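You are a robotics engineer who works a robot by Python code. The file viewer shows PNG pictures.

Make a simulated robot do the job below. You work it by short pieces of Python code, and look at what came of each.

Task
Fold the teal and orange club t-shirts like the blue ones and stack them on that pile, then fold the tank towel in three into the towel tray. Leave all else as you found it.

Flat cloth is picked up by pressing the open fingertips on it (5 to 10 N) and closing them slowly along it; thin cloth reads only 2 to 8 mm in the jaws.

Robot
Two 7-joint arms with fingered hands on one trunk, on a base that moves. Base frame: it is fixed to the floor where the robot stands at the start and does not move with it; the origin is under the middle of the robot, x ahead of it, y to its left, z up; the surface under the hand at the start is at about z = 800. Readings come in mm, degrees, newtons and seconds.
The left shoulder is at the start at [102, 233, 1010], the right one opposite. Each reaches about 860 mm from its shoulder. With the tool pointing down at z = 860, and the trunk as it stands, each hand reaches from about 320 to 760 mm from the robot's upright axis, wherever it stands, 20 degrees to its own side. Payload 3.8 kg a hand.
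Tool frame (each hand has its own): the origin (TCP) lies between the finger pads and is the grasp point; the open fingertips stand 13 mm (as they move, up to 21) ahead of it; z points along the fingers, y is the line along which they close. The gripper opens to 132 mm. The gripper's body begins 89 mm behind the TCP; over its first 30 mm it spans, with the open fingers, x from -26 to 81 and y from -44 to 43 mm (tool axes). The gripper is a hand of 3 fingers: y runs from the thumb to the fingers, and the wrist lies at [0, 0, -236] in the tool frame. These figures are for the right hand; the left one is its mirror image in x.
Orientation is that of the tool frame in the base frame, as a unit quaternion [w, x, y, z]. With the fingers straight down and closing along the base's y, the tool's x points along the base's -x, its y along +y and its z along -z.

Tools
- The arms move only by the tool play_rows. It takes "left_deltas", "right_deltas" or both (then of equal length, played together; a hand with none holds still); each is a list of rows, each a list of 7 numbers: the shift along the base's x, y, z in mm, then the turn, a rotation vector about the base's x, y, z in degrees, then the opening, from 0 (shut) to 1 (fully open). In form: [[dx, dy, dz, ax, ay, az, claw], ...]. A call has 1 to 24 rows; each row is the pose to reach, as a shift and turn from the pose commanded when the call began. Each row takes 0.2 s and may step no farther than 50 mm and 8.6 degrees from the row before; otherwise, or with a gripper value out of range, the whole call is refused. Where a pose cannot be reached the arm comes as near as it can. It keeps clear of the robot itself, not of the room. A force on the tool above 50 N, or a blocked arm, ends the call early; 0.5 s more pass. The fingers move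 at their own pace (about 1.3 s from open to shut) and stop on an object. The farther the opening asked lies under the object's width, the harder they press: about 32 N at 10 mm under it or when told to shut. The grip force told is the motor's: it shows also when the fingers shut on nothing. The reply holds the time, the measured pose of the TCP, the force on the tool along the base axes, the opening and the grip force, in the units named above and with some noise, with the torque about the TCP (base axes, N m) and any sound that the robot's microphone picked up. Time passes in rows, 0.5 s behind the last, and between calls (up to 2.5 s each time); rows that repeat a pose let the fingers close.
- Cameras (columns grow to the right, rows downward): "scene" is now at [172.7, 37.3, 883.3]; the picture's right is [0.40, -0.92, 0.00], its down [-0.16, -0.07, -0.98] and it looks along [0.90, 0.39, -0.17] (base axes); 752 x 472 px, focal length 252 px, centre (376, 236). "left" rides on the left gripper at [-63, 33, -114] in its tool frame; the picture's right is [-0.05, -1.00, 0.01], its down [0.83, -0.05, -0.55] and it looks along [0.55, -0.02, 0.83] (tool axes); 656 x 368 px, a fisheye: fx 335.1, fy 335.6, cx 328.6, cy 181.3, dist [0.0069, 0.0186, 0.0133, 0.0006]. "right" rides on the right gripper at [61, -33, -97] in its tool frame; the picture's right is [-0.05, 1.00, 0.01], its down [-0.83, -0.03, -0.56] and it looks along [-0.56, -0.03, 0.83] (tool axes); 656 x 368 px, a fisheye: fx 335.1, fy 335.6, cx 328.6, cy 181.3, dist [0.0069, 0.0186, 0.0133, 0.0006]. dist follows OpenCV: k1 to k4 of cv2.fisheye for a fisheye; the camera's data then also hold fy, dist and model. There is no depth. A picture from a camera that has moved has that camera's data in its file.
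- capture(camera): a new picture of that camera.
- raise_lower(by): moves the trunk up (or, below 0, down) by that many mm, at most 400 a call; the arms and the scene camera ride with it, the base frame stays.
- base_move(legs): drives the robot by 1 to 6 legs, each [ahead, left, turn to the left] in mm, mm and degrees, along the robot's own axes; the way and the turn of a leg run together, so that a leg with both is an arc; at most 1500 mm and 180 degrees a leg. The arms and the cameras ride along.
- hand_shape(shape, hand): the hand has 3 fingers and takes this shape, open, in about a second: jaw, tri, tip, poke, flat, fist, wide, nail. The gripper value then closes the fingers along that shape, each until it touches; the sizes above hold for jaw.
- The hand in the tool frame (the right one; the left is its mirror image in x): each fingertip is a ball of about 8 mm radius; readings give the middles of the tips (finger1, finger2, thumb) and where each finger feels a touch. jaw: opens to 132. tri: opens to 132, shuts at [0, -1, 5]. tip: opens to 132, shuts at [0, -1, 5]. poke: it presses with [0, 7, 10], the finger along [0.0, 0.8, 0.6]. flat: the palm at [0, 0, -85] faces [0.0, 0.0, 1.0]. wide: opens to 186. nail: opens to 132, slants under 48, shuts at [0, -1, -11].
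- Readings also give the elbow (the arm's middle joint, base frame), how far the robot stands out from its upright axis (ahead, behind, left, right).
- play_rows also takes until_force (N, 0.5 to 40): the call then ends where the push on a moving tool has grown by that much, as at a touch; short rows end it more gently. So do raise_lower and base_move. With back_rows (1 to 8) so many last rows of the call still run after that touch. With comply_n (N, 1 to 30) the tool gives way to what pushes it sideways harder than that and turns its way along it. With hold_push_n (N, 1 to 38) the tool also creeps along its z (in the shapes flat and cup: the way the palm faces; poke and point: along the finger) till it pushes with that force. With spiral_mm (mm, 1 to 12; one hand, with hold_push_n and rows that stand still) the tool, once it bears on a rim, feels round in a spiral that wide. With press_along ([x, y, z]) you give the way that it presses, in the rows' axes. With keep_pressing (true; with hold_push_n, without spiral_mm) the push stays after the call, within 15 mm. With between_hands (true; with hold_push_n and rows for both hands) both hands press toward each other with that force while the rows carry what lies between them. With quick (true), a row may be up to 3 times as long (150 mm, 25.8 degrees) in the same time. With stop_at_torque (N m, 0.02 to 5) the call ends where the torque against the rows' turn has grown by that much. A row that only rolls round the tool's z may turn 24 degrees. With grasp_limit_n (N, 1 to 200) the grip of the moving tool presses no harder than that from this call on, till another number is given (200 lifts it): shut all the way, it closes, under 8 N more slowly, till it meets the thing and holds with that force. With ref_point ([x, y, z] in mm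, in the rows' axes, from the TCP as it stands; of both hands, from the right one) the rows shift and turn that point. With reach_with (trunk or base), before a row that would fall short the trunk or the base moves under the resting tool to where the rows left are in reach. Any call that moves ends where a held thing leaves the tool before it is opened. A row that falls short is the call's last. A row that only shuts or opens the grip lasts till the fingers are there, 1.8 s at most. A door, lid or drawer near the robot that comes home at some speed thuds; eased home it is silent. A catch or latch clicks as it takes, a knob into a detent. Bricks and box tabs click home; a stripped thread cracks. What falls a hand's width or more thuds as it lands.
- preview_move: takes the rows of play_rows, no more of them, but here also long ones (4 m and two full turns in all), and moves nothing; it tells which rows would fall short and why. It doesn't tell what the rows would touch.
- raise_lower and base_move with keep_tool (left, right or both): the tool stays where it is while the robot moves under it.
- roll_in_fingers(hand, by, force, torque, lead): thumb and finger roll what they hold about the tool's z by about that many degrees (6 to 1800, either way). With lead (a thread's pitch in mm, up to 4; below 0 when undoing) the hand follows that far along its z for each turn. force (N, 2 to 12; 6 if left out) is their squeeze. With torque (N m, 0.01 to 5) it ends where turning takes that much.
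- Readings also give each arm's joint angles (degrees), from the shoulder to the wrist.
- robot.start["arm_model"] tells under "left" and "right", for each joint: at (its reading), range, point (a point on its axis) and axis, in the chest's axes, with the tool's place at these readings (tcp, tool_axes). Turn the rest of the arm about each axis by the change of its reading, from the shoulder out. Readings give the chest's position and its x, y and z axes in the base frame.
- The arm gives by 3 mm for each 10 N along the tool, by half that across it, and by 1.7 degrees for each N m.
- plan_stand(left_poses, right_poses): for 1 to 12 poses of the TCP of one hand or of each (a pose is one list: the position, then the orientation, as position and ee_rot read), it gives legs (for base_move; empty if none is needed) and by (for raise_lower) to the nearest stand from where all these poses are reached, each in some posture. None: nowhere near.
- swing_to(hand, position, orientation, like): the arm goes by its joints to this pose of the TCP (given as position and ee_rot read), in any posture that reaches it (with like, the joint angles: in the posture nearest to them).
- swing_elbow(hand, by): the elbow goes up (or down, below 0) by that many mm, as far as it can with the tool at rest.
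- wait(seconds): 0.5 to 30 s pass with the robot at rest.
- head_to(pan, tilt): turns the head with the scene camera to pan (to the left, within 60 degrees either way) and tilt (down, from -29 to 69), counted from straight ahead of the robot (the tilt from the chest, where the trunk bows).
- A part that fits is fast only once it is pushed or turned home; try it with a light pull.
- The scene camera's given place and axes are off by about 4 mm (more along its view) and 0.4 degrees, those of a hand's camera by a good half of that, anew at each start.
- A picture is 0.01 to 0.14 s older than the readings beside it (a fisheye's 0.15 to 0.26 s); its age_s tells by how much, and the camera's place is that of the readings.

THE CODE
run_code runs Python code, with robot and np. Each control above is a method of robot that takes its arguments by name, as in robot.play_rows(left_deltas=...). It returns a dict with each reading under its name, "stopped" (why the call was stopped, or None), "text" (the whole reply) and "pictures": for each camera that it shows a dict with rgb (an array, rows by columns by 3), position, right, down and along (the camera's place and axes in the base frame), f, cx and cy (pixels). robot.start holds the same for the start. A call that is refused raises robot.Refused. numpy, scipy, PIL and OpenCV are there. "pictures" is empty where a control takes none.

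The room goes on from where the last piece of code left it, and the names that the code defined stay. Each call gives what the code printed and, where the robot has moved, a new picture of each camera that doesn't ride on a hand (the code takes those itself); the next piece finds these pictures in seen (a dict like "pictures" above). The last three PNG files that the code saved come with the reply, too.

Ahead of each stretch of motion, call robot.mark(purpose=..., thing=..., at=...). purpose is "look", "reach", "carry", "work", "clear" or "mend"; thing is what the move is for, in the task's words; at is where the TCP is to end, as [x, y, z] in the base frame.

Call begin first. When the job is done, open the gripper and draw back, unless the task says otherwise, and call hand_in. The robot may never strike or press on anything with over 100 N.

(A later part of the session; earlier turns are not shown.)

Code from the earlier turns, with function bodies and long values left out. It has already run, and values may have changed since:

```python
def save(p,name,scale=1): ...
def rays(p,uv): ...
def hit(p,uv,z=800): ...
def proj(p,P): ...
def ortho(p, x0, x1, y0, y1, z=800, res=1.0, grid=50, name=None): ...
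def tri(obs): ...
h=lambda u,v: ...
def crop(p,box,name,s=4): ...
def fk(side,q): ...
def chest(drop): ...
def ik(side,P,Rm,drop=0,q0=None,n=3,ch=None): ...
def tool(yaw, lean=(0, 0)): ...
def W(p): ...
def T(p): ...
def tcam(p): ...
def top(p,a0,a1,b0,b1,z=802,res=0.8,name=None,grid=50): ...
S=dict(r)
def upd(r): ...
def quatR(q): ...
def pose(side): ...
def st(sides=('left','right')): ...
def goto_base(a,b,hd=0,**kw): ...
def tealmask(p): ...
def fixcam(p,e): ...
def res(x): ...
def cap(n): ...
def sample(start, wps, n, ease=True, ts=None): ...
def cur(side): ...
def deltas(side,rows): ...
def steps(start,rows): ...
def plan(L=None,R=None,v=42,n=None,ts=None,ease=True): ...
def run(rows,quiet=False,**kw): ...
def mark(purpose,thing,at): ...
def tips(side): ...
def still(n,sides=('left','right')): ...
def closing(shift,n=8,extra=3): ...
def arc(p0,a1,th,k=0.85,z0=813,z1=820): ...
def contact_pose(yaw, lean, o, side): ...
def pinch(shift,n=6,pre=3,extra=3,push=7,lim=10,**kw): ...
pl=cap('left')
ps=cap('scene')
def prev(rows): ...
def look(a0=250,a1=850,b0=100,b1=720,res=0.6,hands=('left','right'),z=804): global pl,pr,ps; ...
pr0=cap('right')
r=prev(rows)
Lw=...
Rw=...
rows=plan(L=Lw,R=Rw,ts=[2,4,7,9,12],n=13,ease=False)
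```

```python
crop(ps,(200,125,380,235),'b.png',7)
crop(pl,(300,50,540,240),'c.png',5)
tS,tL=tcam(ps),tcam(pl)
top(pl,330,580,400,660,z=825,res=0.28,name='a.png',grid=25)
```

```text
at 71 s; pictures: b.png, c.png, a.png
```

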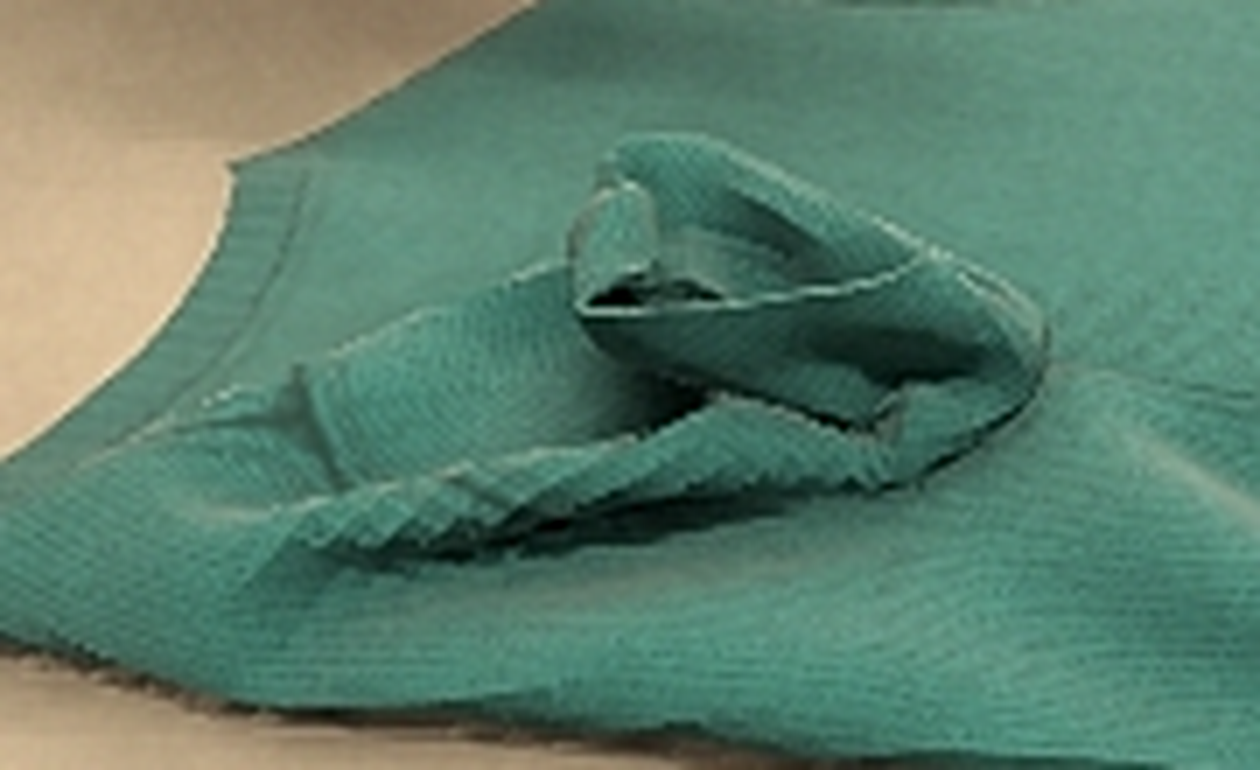

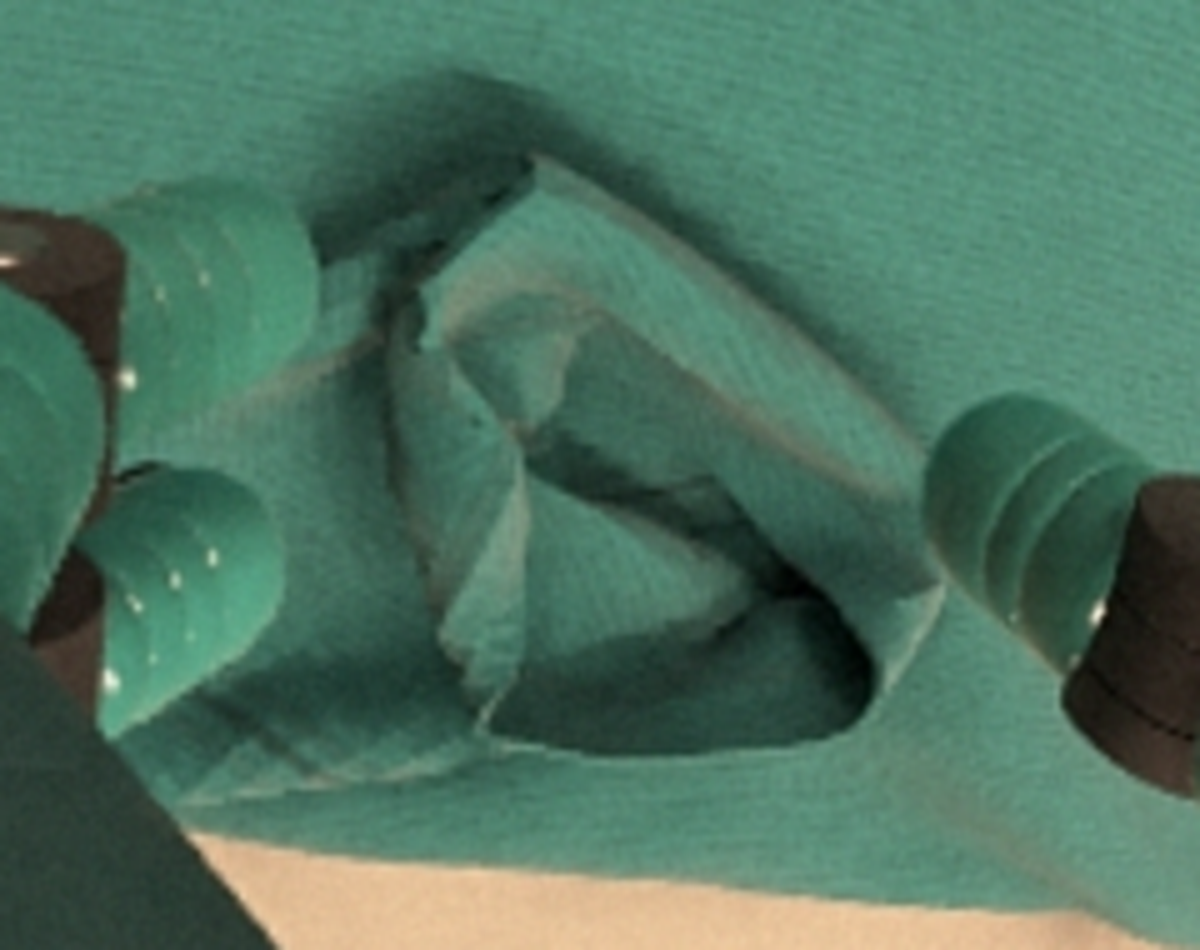

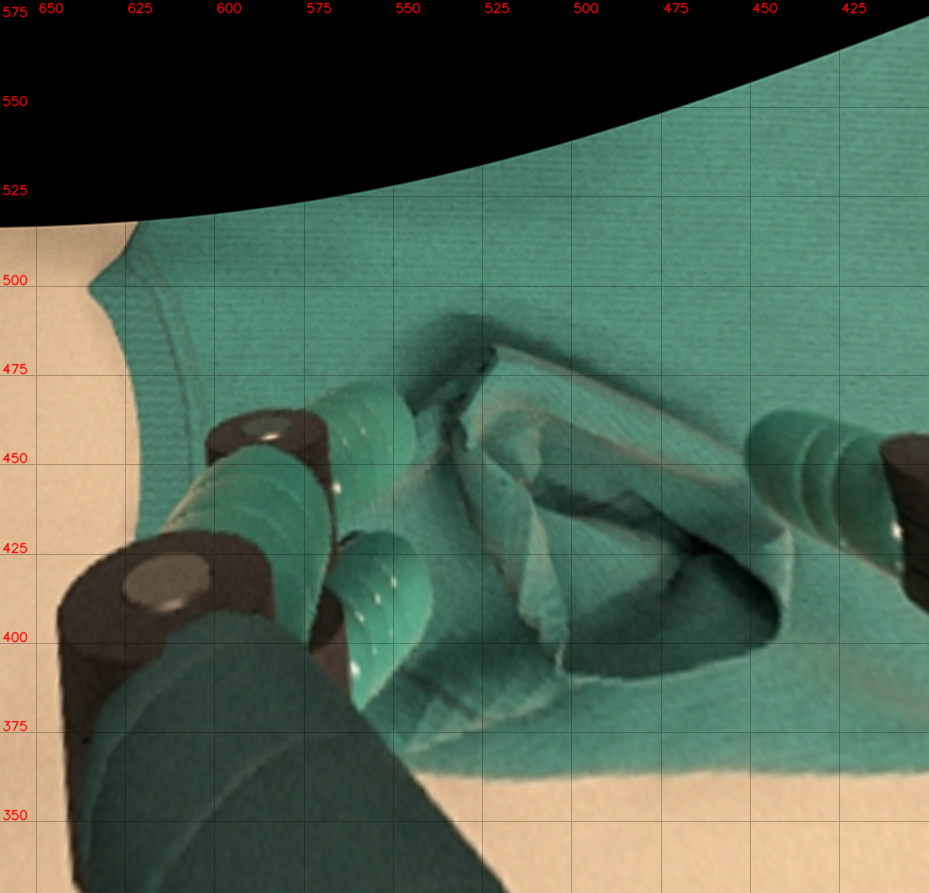

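```python
print(tri([(tS,(283.1,169.6)),(tL,(397.4,196))]),tri([(tS,(293,144.5)),(tL,(407,82))]))
mark('mend','teal t-shirt: smooth the near sleeve flat',[440,502,822])
Y=tool(-10)
rows=plan(L=[([420,525,905],tool(45),30),([376,514,872],Y,8),([379,513,826],Y,8)]); r=prev(rows)
run(rows,quiet=True)
p=cur('left')[0]; d=np.array([np.cos(np.radians(-10)),np.sin(np.radians(-10)),0])
rows={'left':[(p,Y,8)]*3+[(p+d*(o-8)/2,Y,o) for o in np.linspace(20,126,10)]}
run(rows,hold_push_n=3)
pl=cap('left'); save(pl,'left.png',2); crop(cap('scene'),(170,100,420,260),'b.png',5)
```

```text
(array([407.1, 511.7, 844.8]), [2.2, 2.2]) (array([481.3, 528.2, 830.4]), [6.4, 6.4])
preview 18 rows: every row is in reach
left joints allow a turn about the tool's z of: [60.0, -300.0]
left joints allow a turn about the tool's z of: [50.0, -310.0]
t 78.6 stopped None base [-29.0, 357.4, 4.4]
left [437.9 503.6 815. ] yaw -10.3 z [-0.  0. -1.] F [-0.4  0.4 -0.5] open 126.1 grip 0.0 q [77, 50, -82, 101, -101, 74, -122]
at 79 s; pictures: scene, left.png, b.png
```

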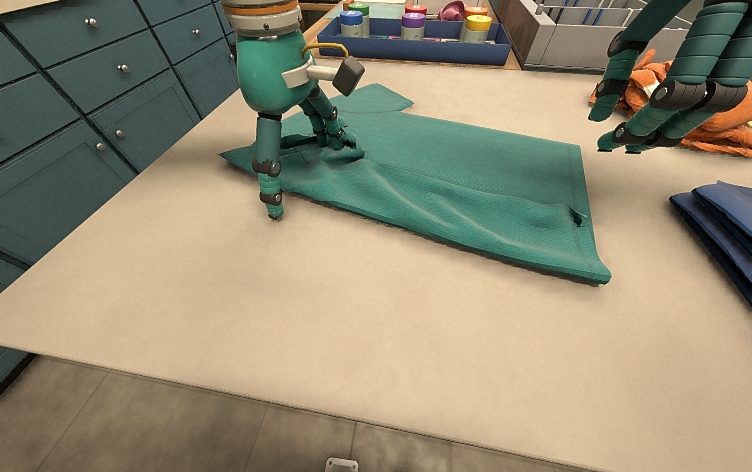

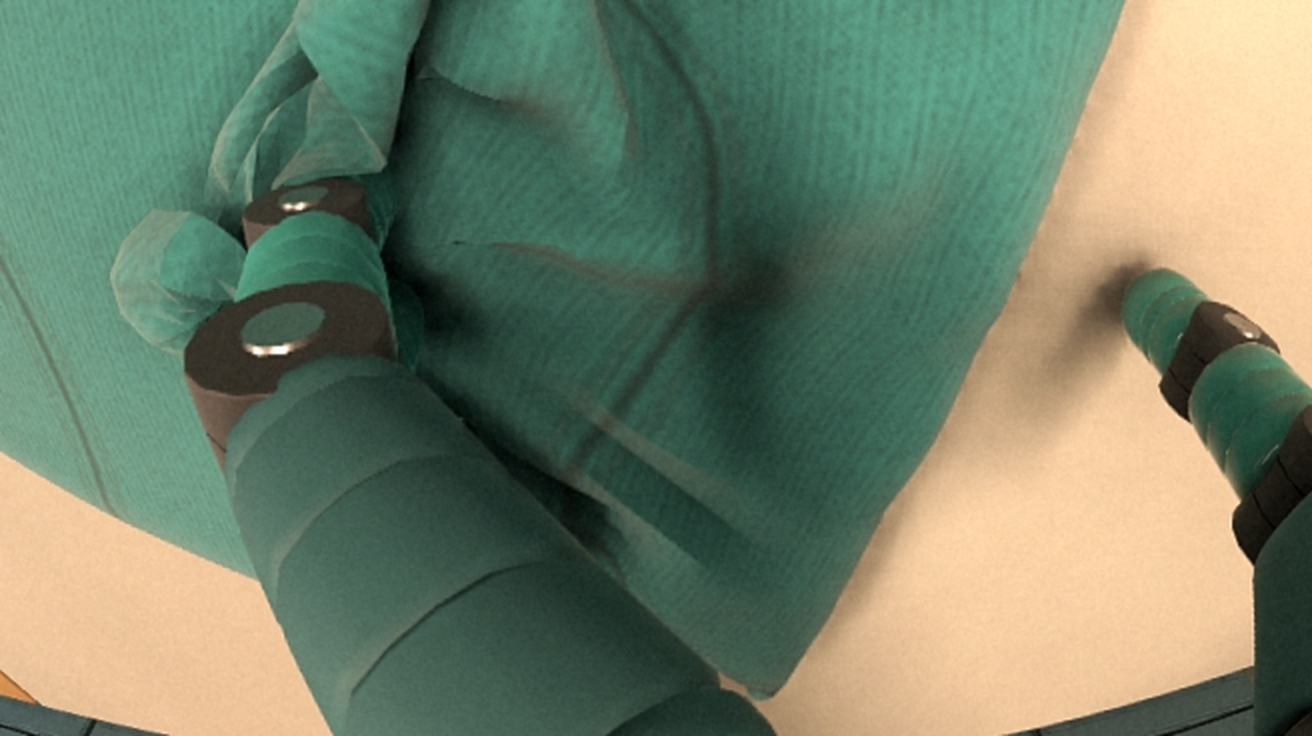

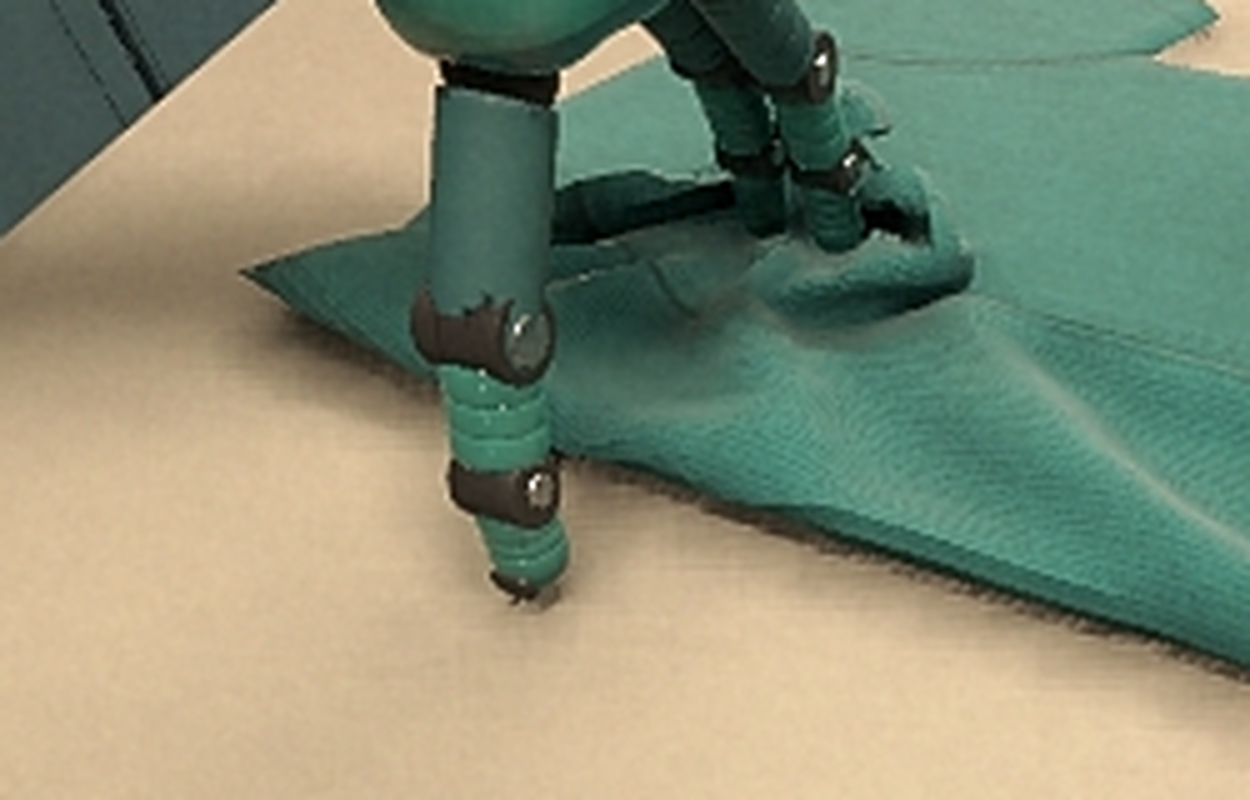

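```python
mark('clear','teal t-shirt',[500,520,915])
run(plan(L=[([438,503,850],Y,120),([500,520,915],tool(10),60)],v=30))
look(a0=250,a1=830)
```

```text
left joints allow a turn about the tool's z of: [50.0, -280.0]
t 80.6 stopped None base [-29.0, 357.4, 4.4]
left [500.1 519.8 915.5] yaw 10.0 z [ 0.  0. -1.] F [-0.6 -0.2 -0.6] open 72.6 grip 1.8 q [85, 52, -76, 91, -91, 83, -113]
at 81 s; pictures: scene, left.png, right.png, a.png
```

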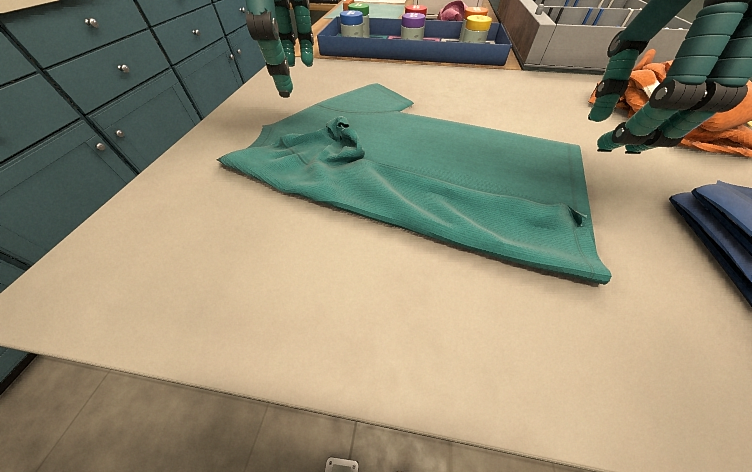

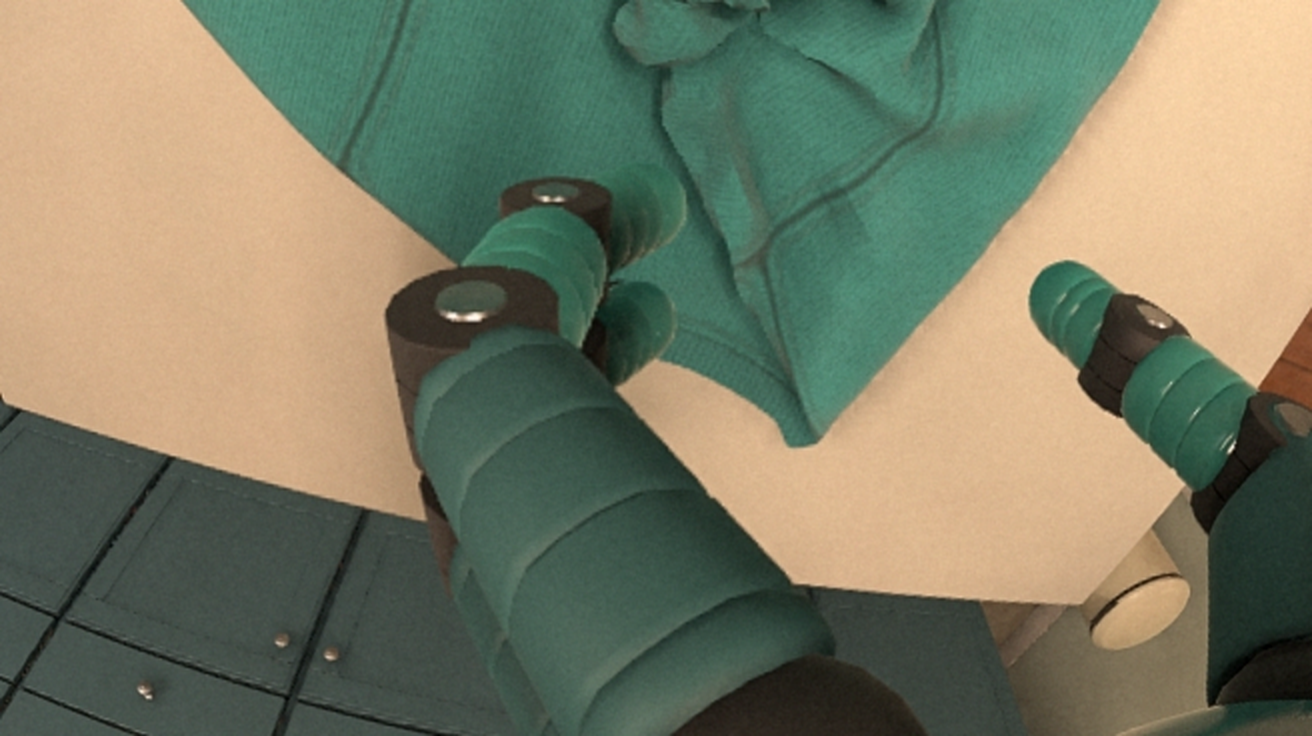

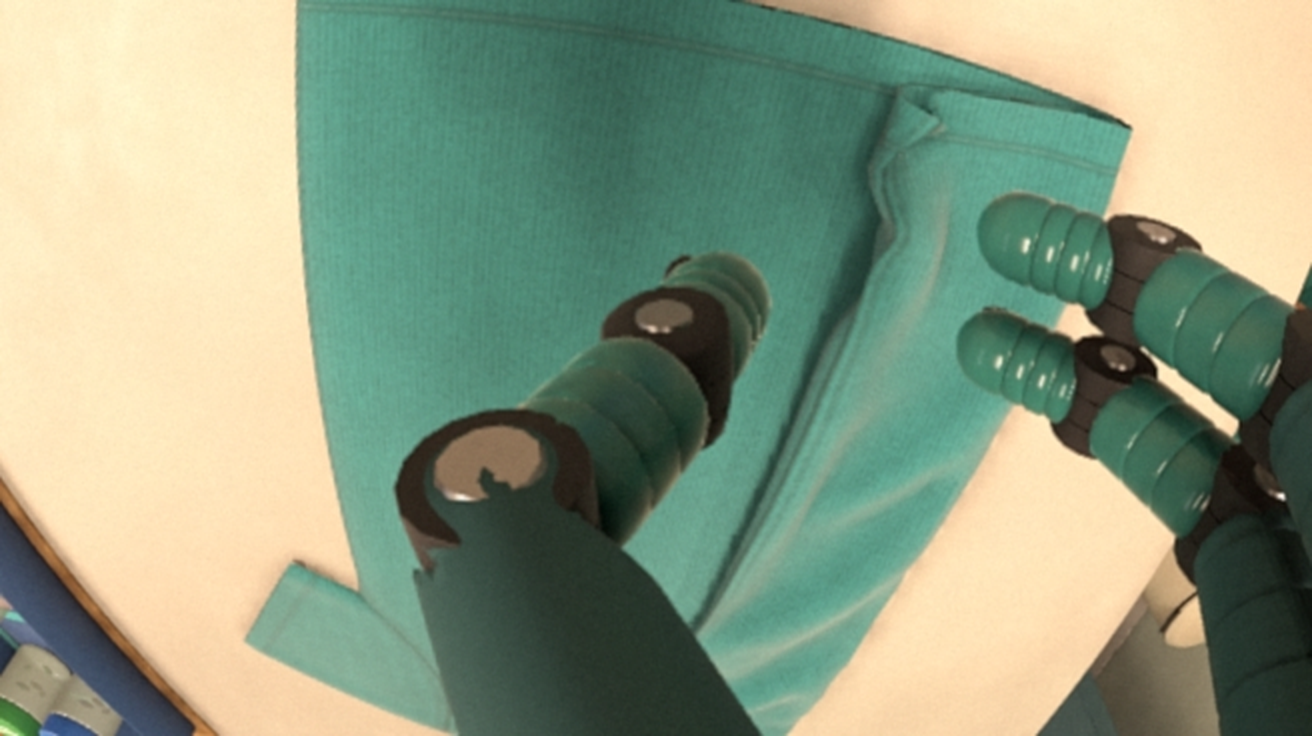

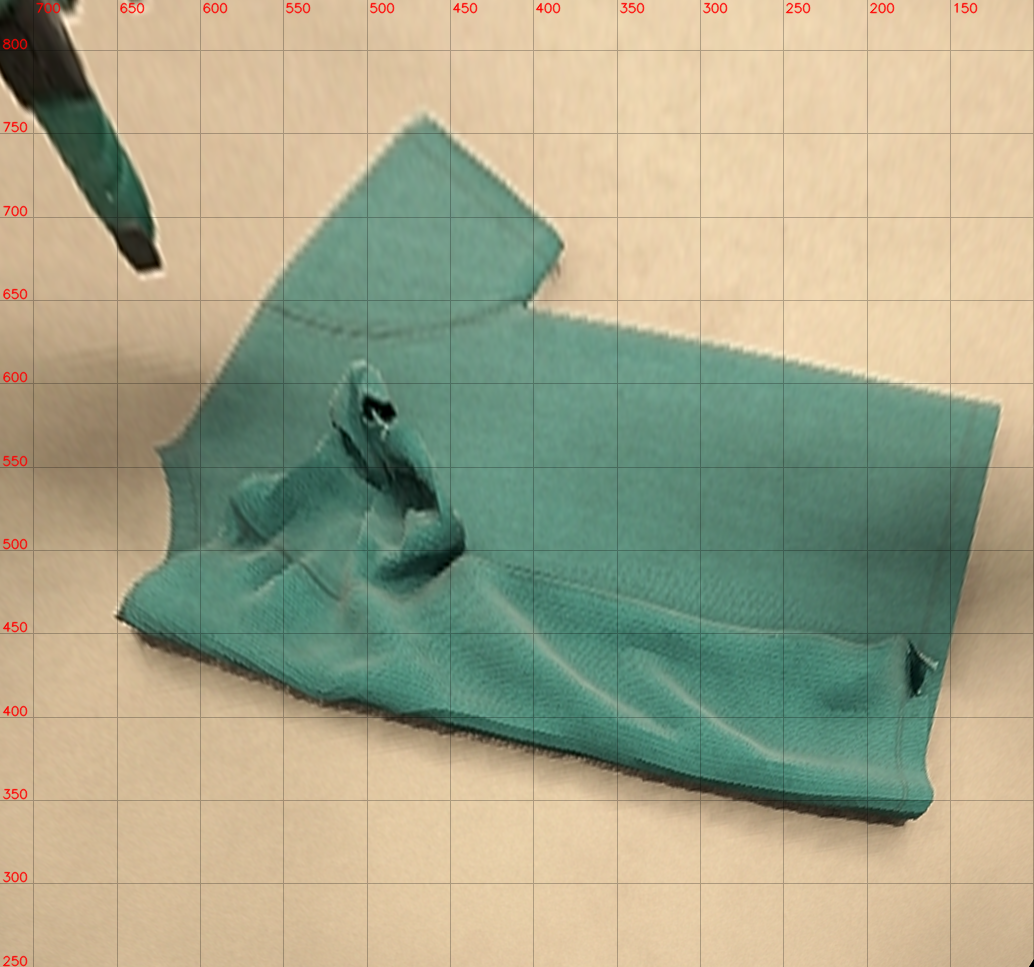

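```python
tS,tL=tcam(ps),tcam(pl)
crop(ps,(260,95,420,195),'b.png',8)
crop(pl,(270,0,510,150),'c.png',5)
print(tri([(tS,(342,119)),(tL,h(640,25))]))
for z in (815,825,835): print(z,hit(tS,[(342,119),(345,130),(352,145)],z).round(0),hit(tL,[h(640,25),h(700,30)],z).round(0))
```

```text
(array([549.1, 486.5, 832.4]), [4.0, 4.0])
815 [[582. 493. 815.]
 [550. 480. 815.]
 [511. 459. 815.]] [[548. 492. 815.]
 [531. 489. 815.]]
825 [[563. 487. 825.]
 [533. 474. 825.]
 [496. 455. 825.]] [[548. 491. 825.]
 [532. 488. 825.]]
835 [[545. 481. 835.]
 [515. 469. 835.]
 [481. 451. 835.]] [[548. 490. 835.]
 [532. 488. 835.]]
at 81 s; pictures: b.png, c.png
```

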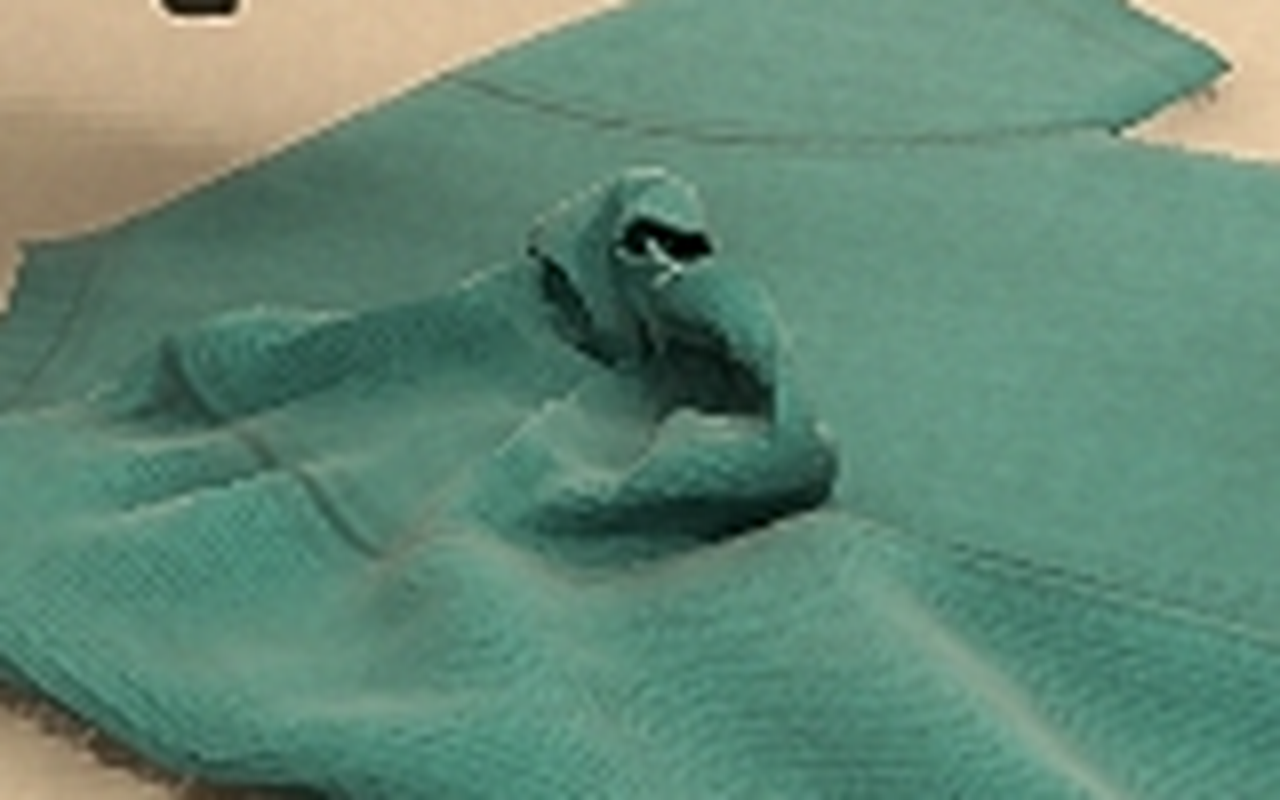

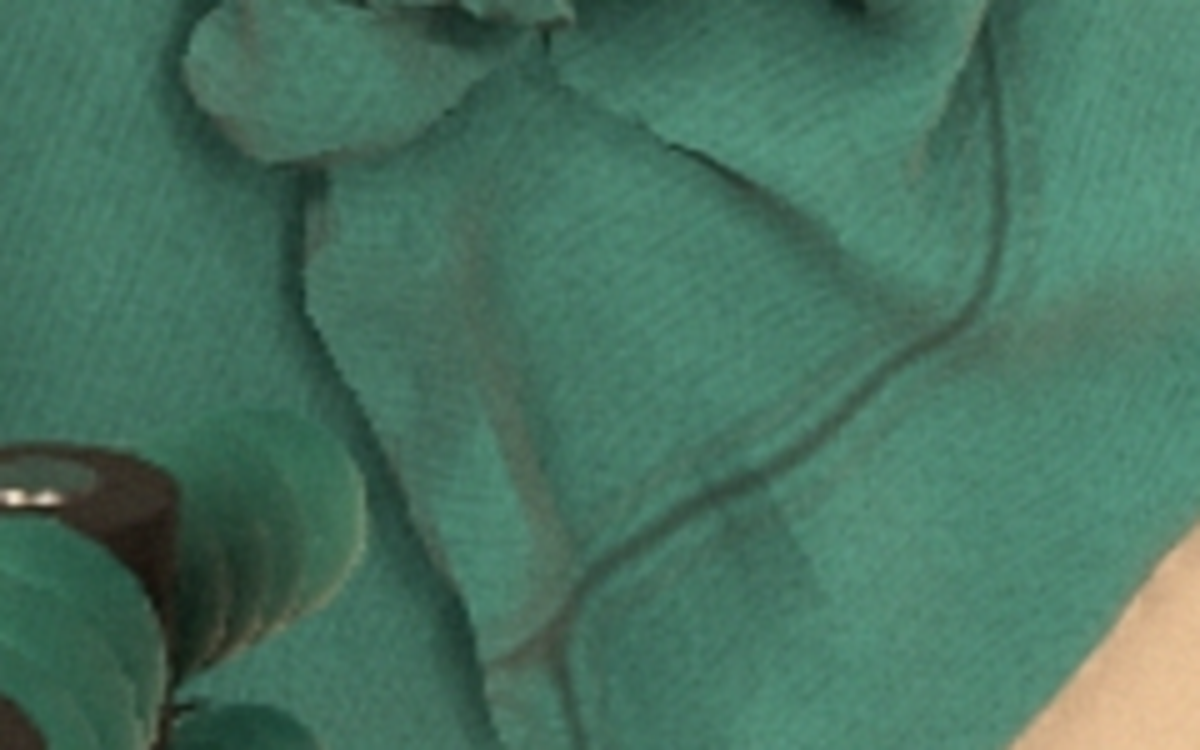

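```python
mark('mend','teal t-shirt: pinch the curled near sleeve tip',[540,488,823])
Y=tool(5)
rows=plan(L=[([535,492,865],Y,50),([540,488,823],Y,48)],v=30); run(rows,quiet=True)
pl=cap('left'); save(pl,'b.png',2)
run(closing({'left':[0,0,0]},n=6,extra=3),grasp_limit_n=15); print(S['left_fingertips'])
pl=cap('left'); save(pl,'left.png',2)
```

```text
left joints allow a turn about the tool's z of: [40.0, -300.0]
left joints allow a turn about the tool's z of: [40.0, -300.0]
t 85.5 stopped None base [-29.0, 357.4, 4.4]
left [539.2 487.4 823. ] yaw 5.3 z [-0.  0. -1.] F [-0.4  0.2 -0.5] open 7.7 grip 15.1 q [81, 38, -79, 72, -96, 76, -124]
[[-11.7, 9.1, 4.4], [11.5, 8.4, 2.9], [-0.4, -5.8, 0.5]]
at 86 s; pictures: scene, b.png, left.png
```

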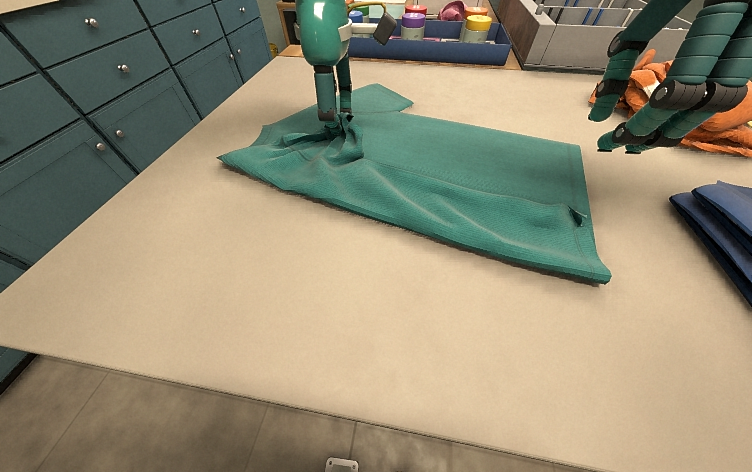

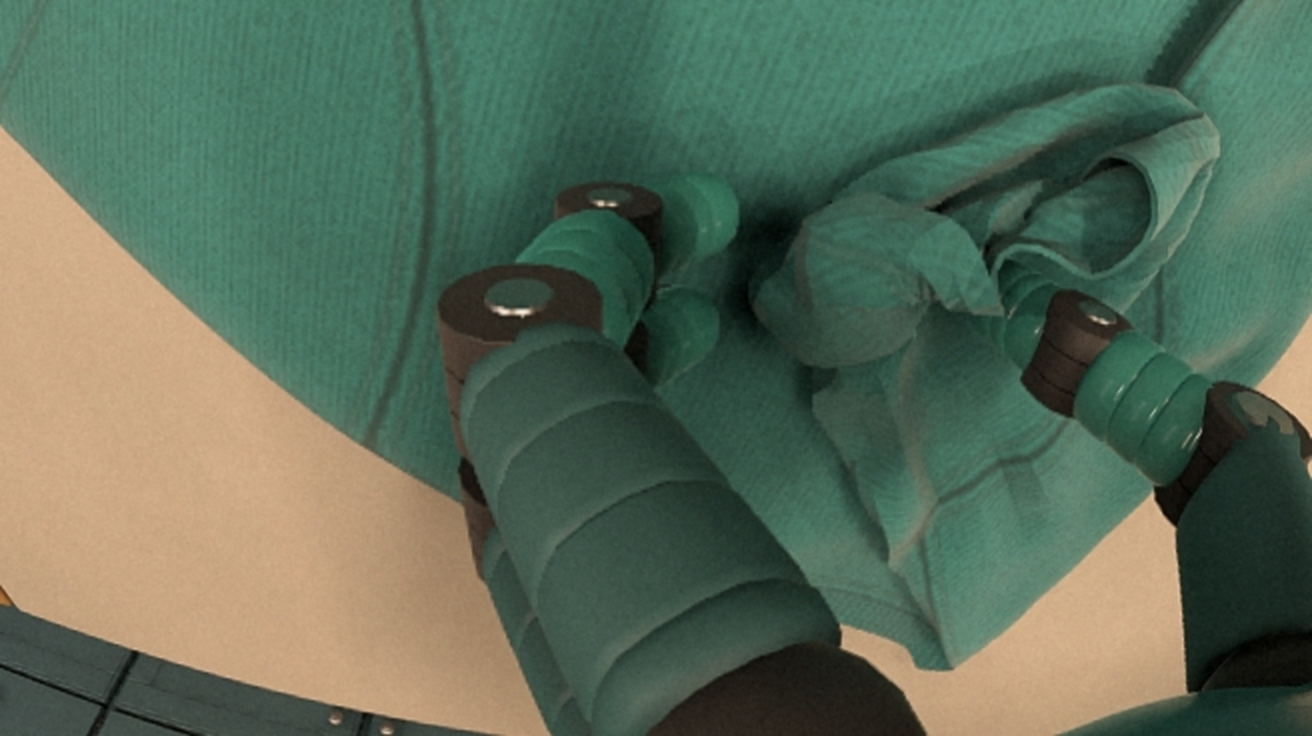

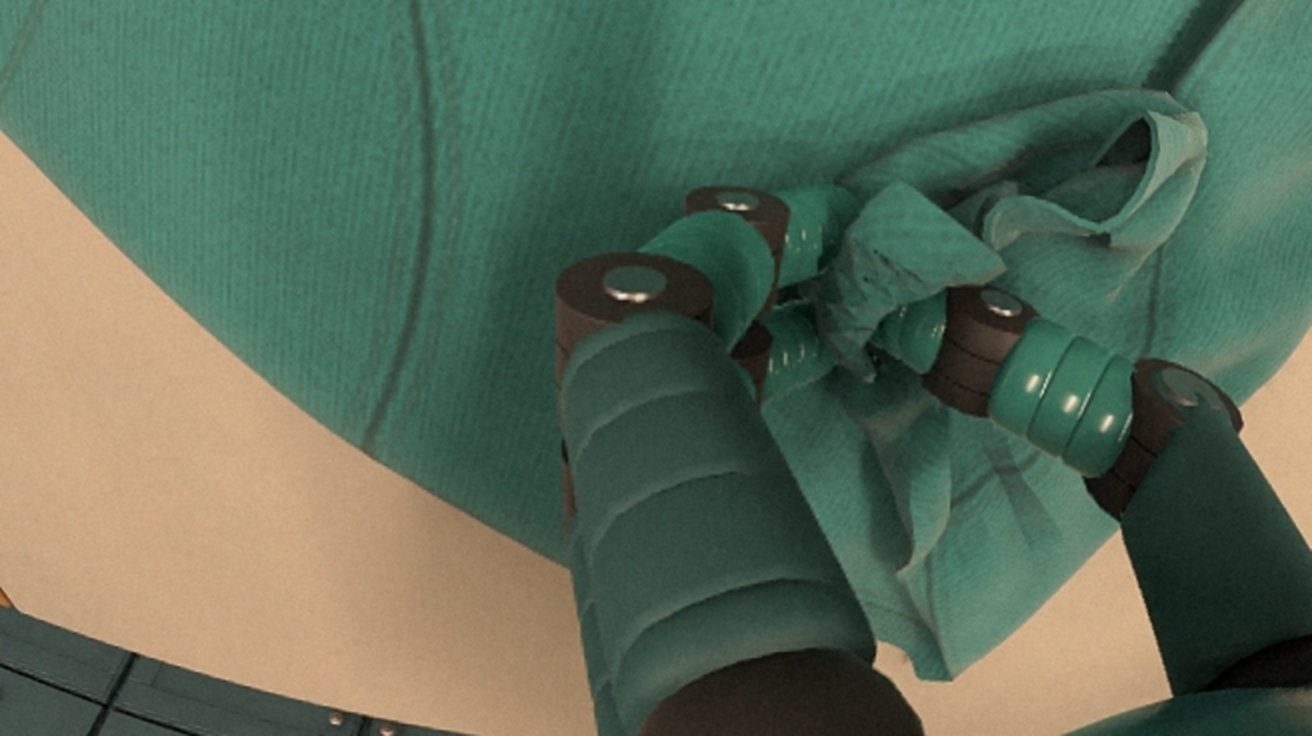

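```python
mark('mend','teal t-shirt: open the near sleeve out again',[246,580,826])
rows=plan(L=[([505,497,880],tool(5,(3,0)),0),([420,525,915],tool(5,(5,0)),0),([330,555,890],tool(5,(0,0)),0),([275,573,848],tool(5,(-8,0)),0),([246,580,828],tool(5,(-12,0)),0)],v=30); r=prev(rows)
if 'every row is in reach' in r['text']:
    run(rows); print(S['left_fingertips']); look(a0=170,a1=800,hands=('left',))
```

```text
preview 16 rows: every row is in reach
left joints allow a turn about the tool's z of: [70.0, -270.0]
t 89.1 stopped None base [-29.0, 357.4, 4.4]
left [245.8 580.6 827.9] yaw 5.1 z [-0.21 -0.   -0.98] F [ 0.7 -0.4 -0.4] open 7.0 grip 15.4 q [67, 72, -83, 134, -100, 75, -98]
[[-11.7, 9.1, 4.4], [11.5, 8.4, 2.9], [-0.4, -5.8, 0.5]]
at 89 s; pictures: scene, left.png, a.png
```

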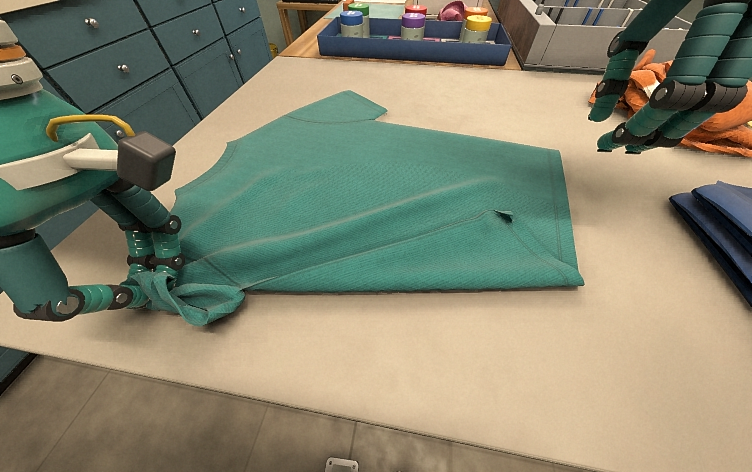

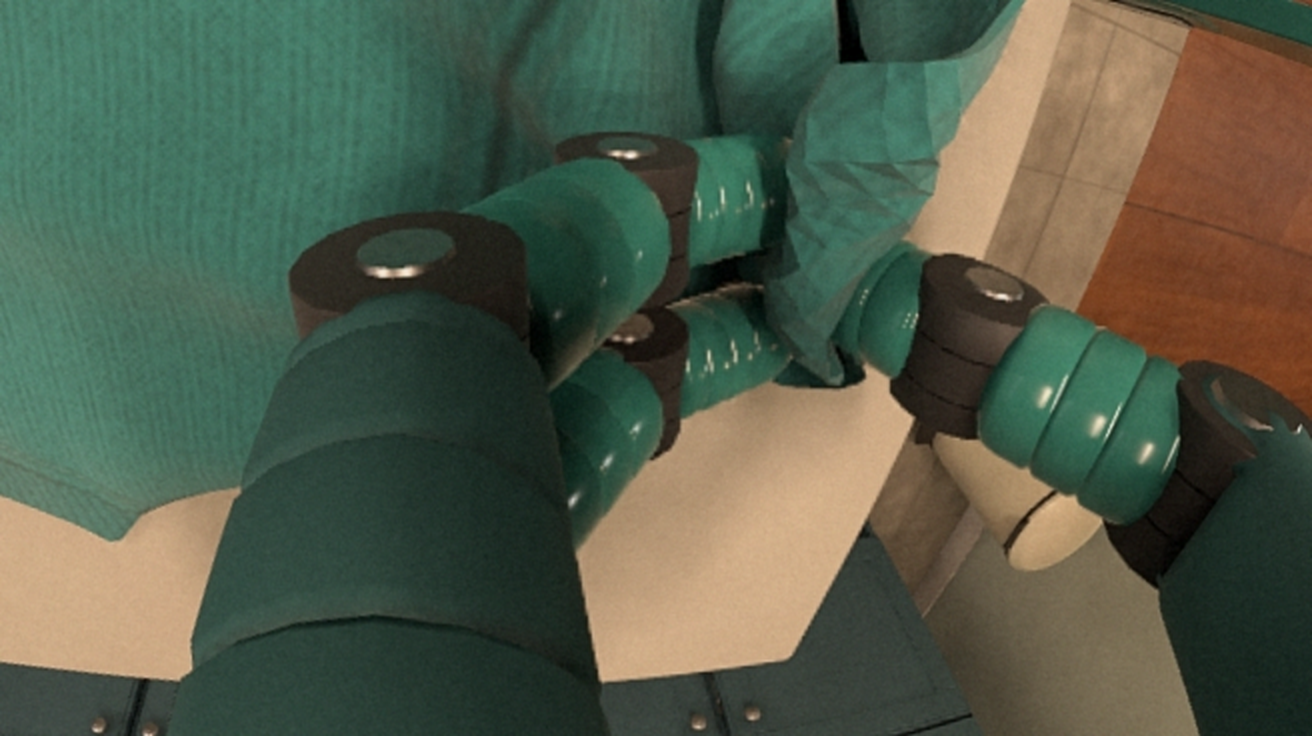

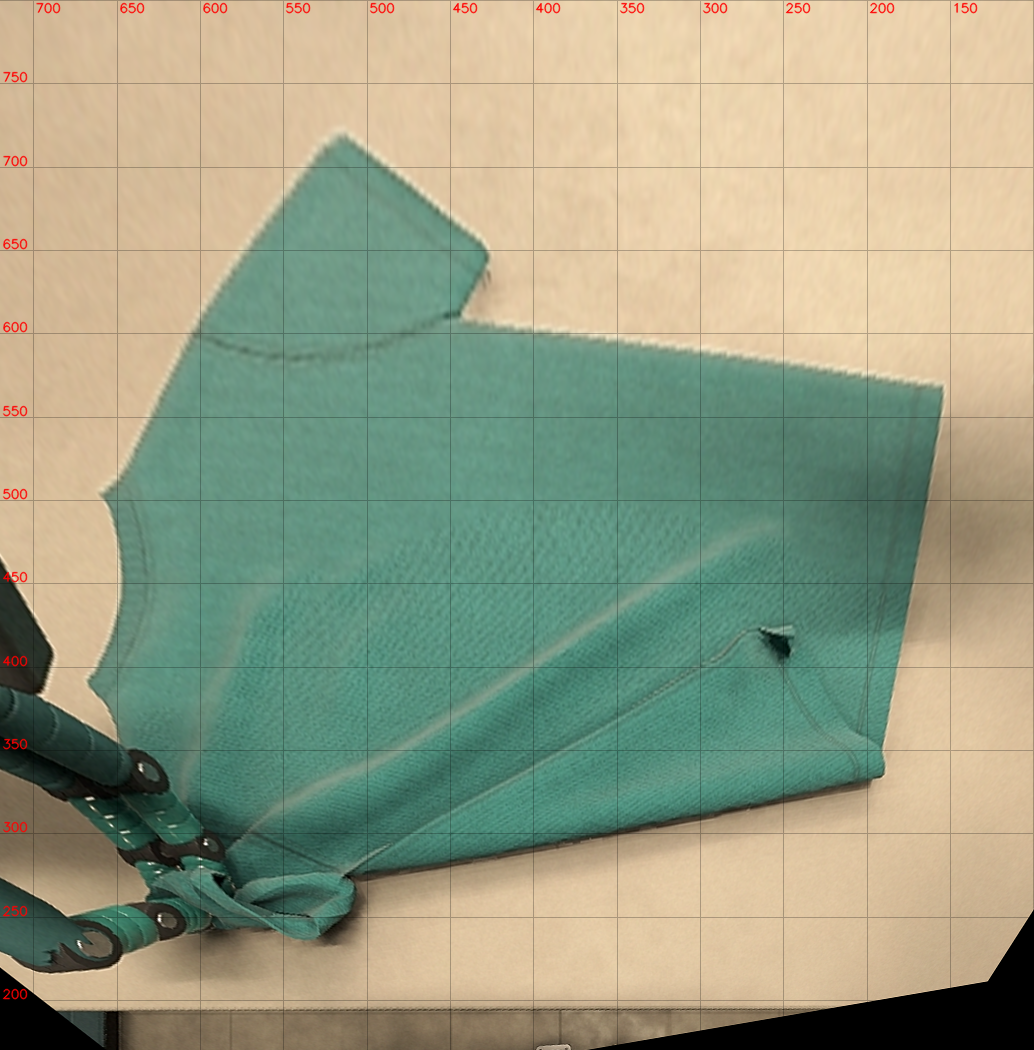

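```python
mark('mend','teal t-shirt: let the near sleeve fall open',[270,575,890])
rows=plan(L=[([240,581,828],tool(5,(-12,0)),25),([228,582,829],tool(5,(-15,0)),62),([232,582,855],tool(5,(-15,0)),66),([262,580,895],tool(5,(-12,0)),66)],ts=[2,4,6,8],n=8,ease=False); r=prev(rows)
if 'every row is in reach' in r['text']:
    run(rows); look(a0=150,a1=500,b0=350,b1=720,res=0.35,hands=('left',))
```

```text
preview 8 rows: every row is in reach
left joints allow a turn about the tool's z of: [70.0, -270.0]
t 91.1 stopped None base [-29.0, 357.4, 4.4]
left [261.9 580.  895.2] yaw 4.9 z [-0.21 -0.01 -0.98] F [-0.3  0.3 -0.3] open 65.8 grip 0.1 q [75, 76, -78, 135, -87, 79, -101]
at 91 s; pictures: scene, left.png, a.png
```

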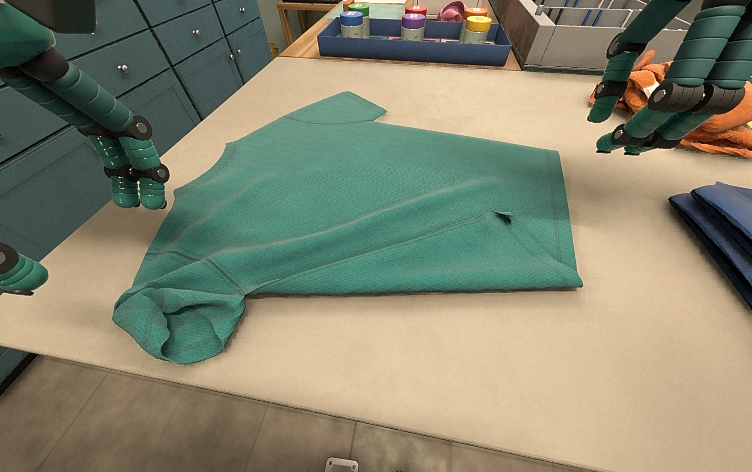

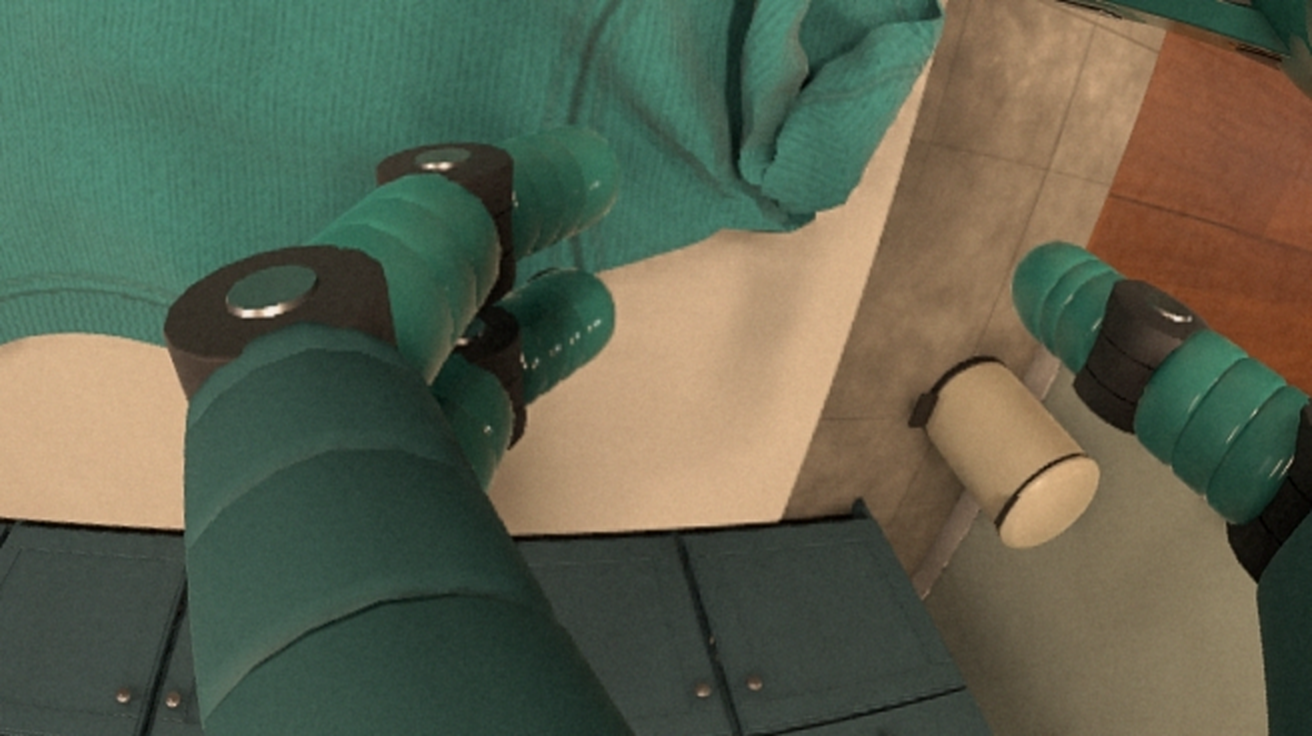

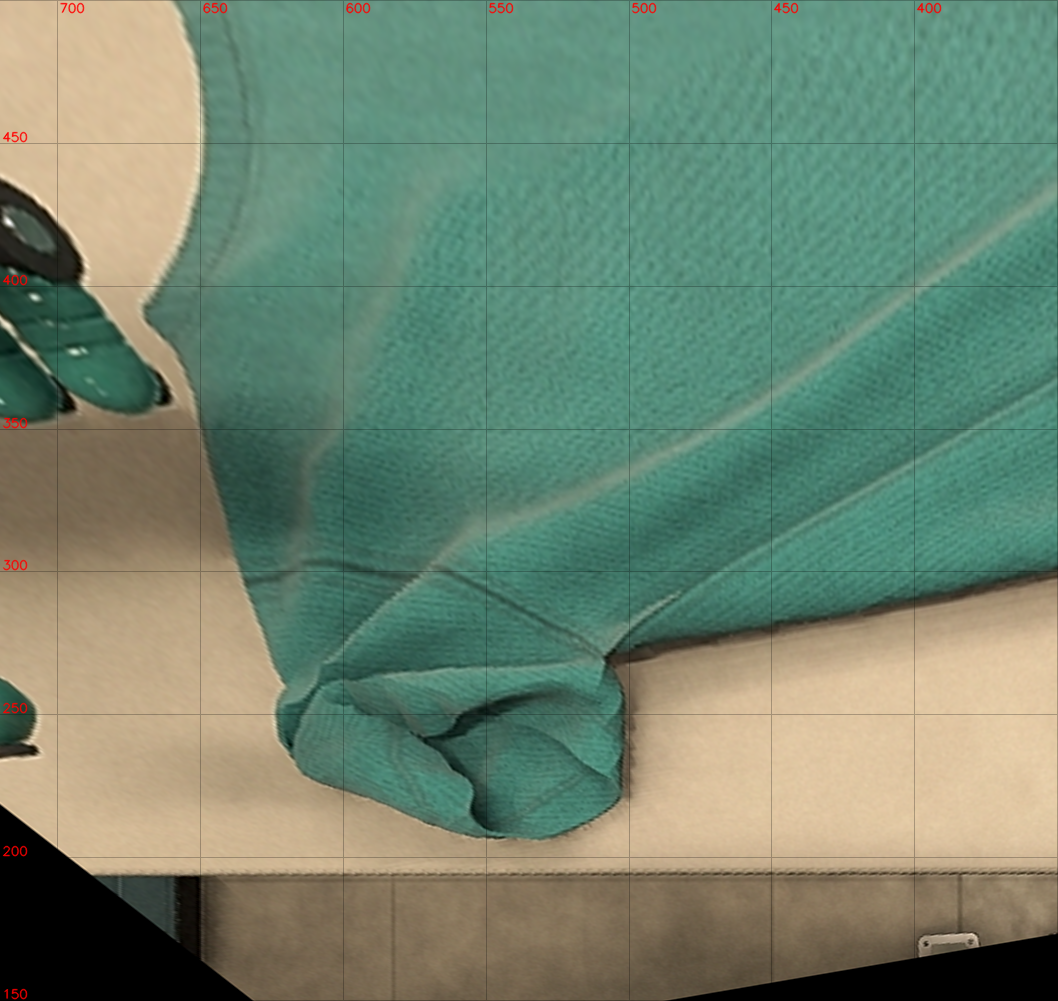

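```python
tS,tL=tcam(ps),tcam(pl)
crop(ps,(100,250,270,375),'b.png',7)
crop(pl,(300,0,500,135),'c.png',6)
```

```text
at 91 s; pictures: b.png, c.png
```

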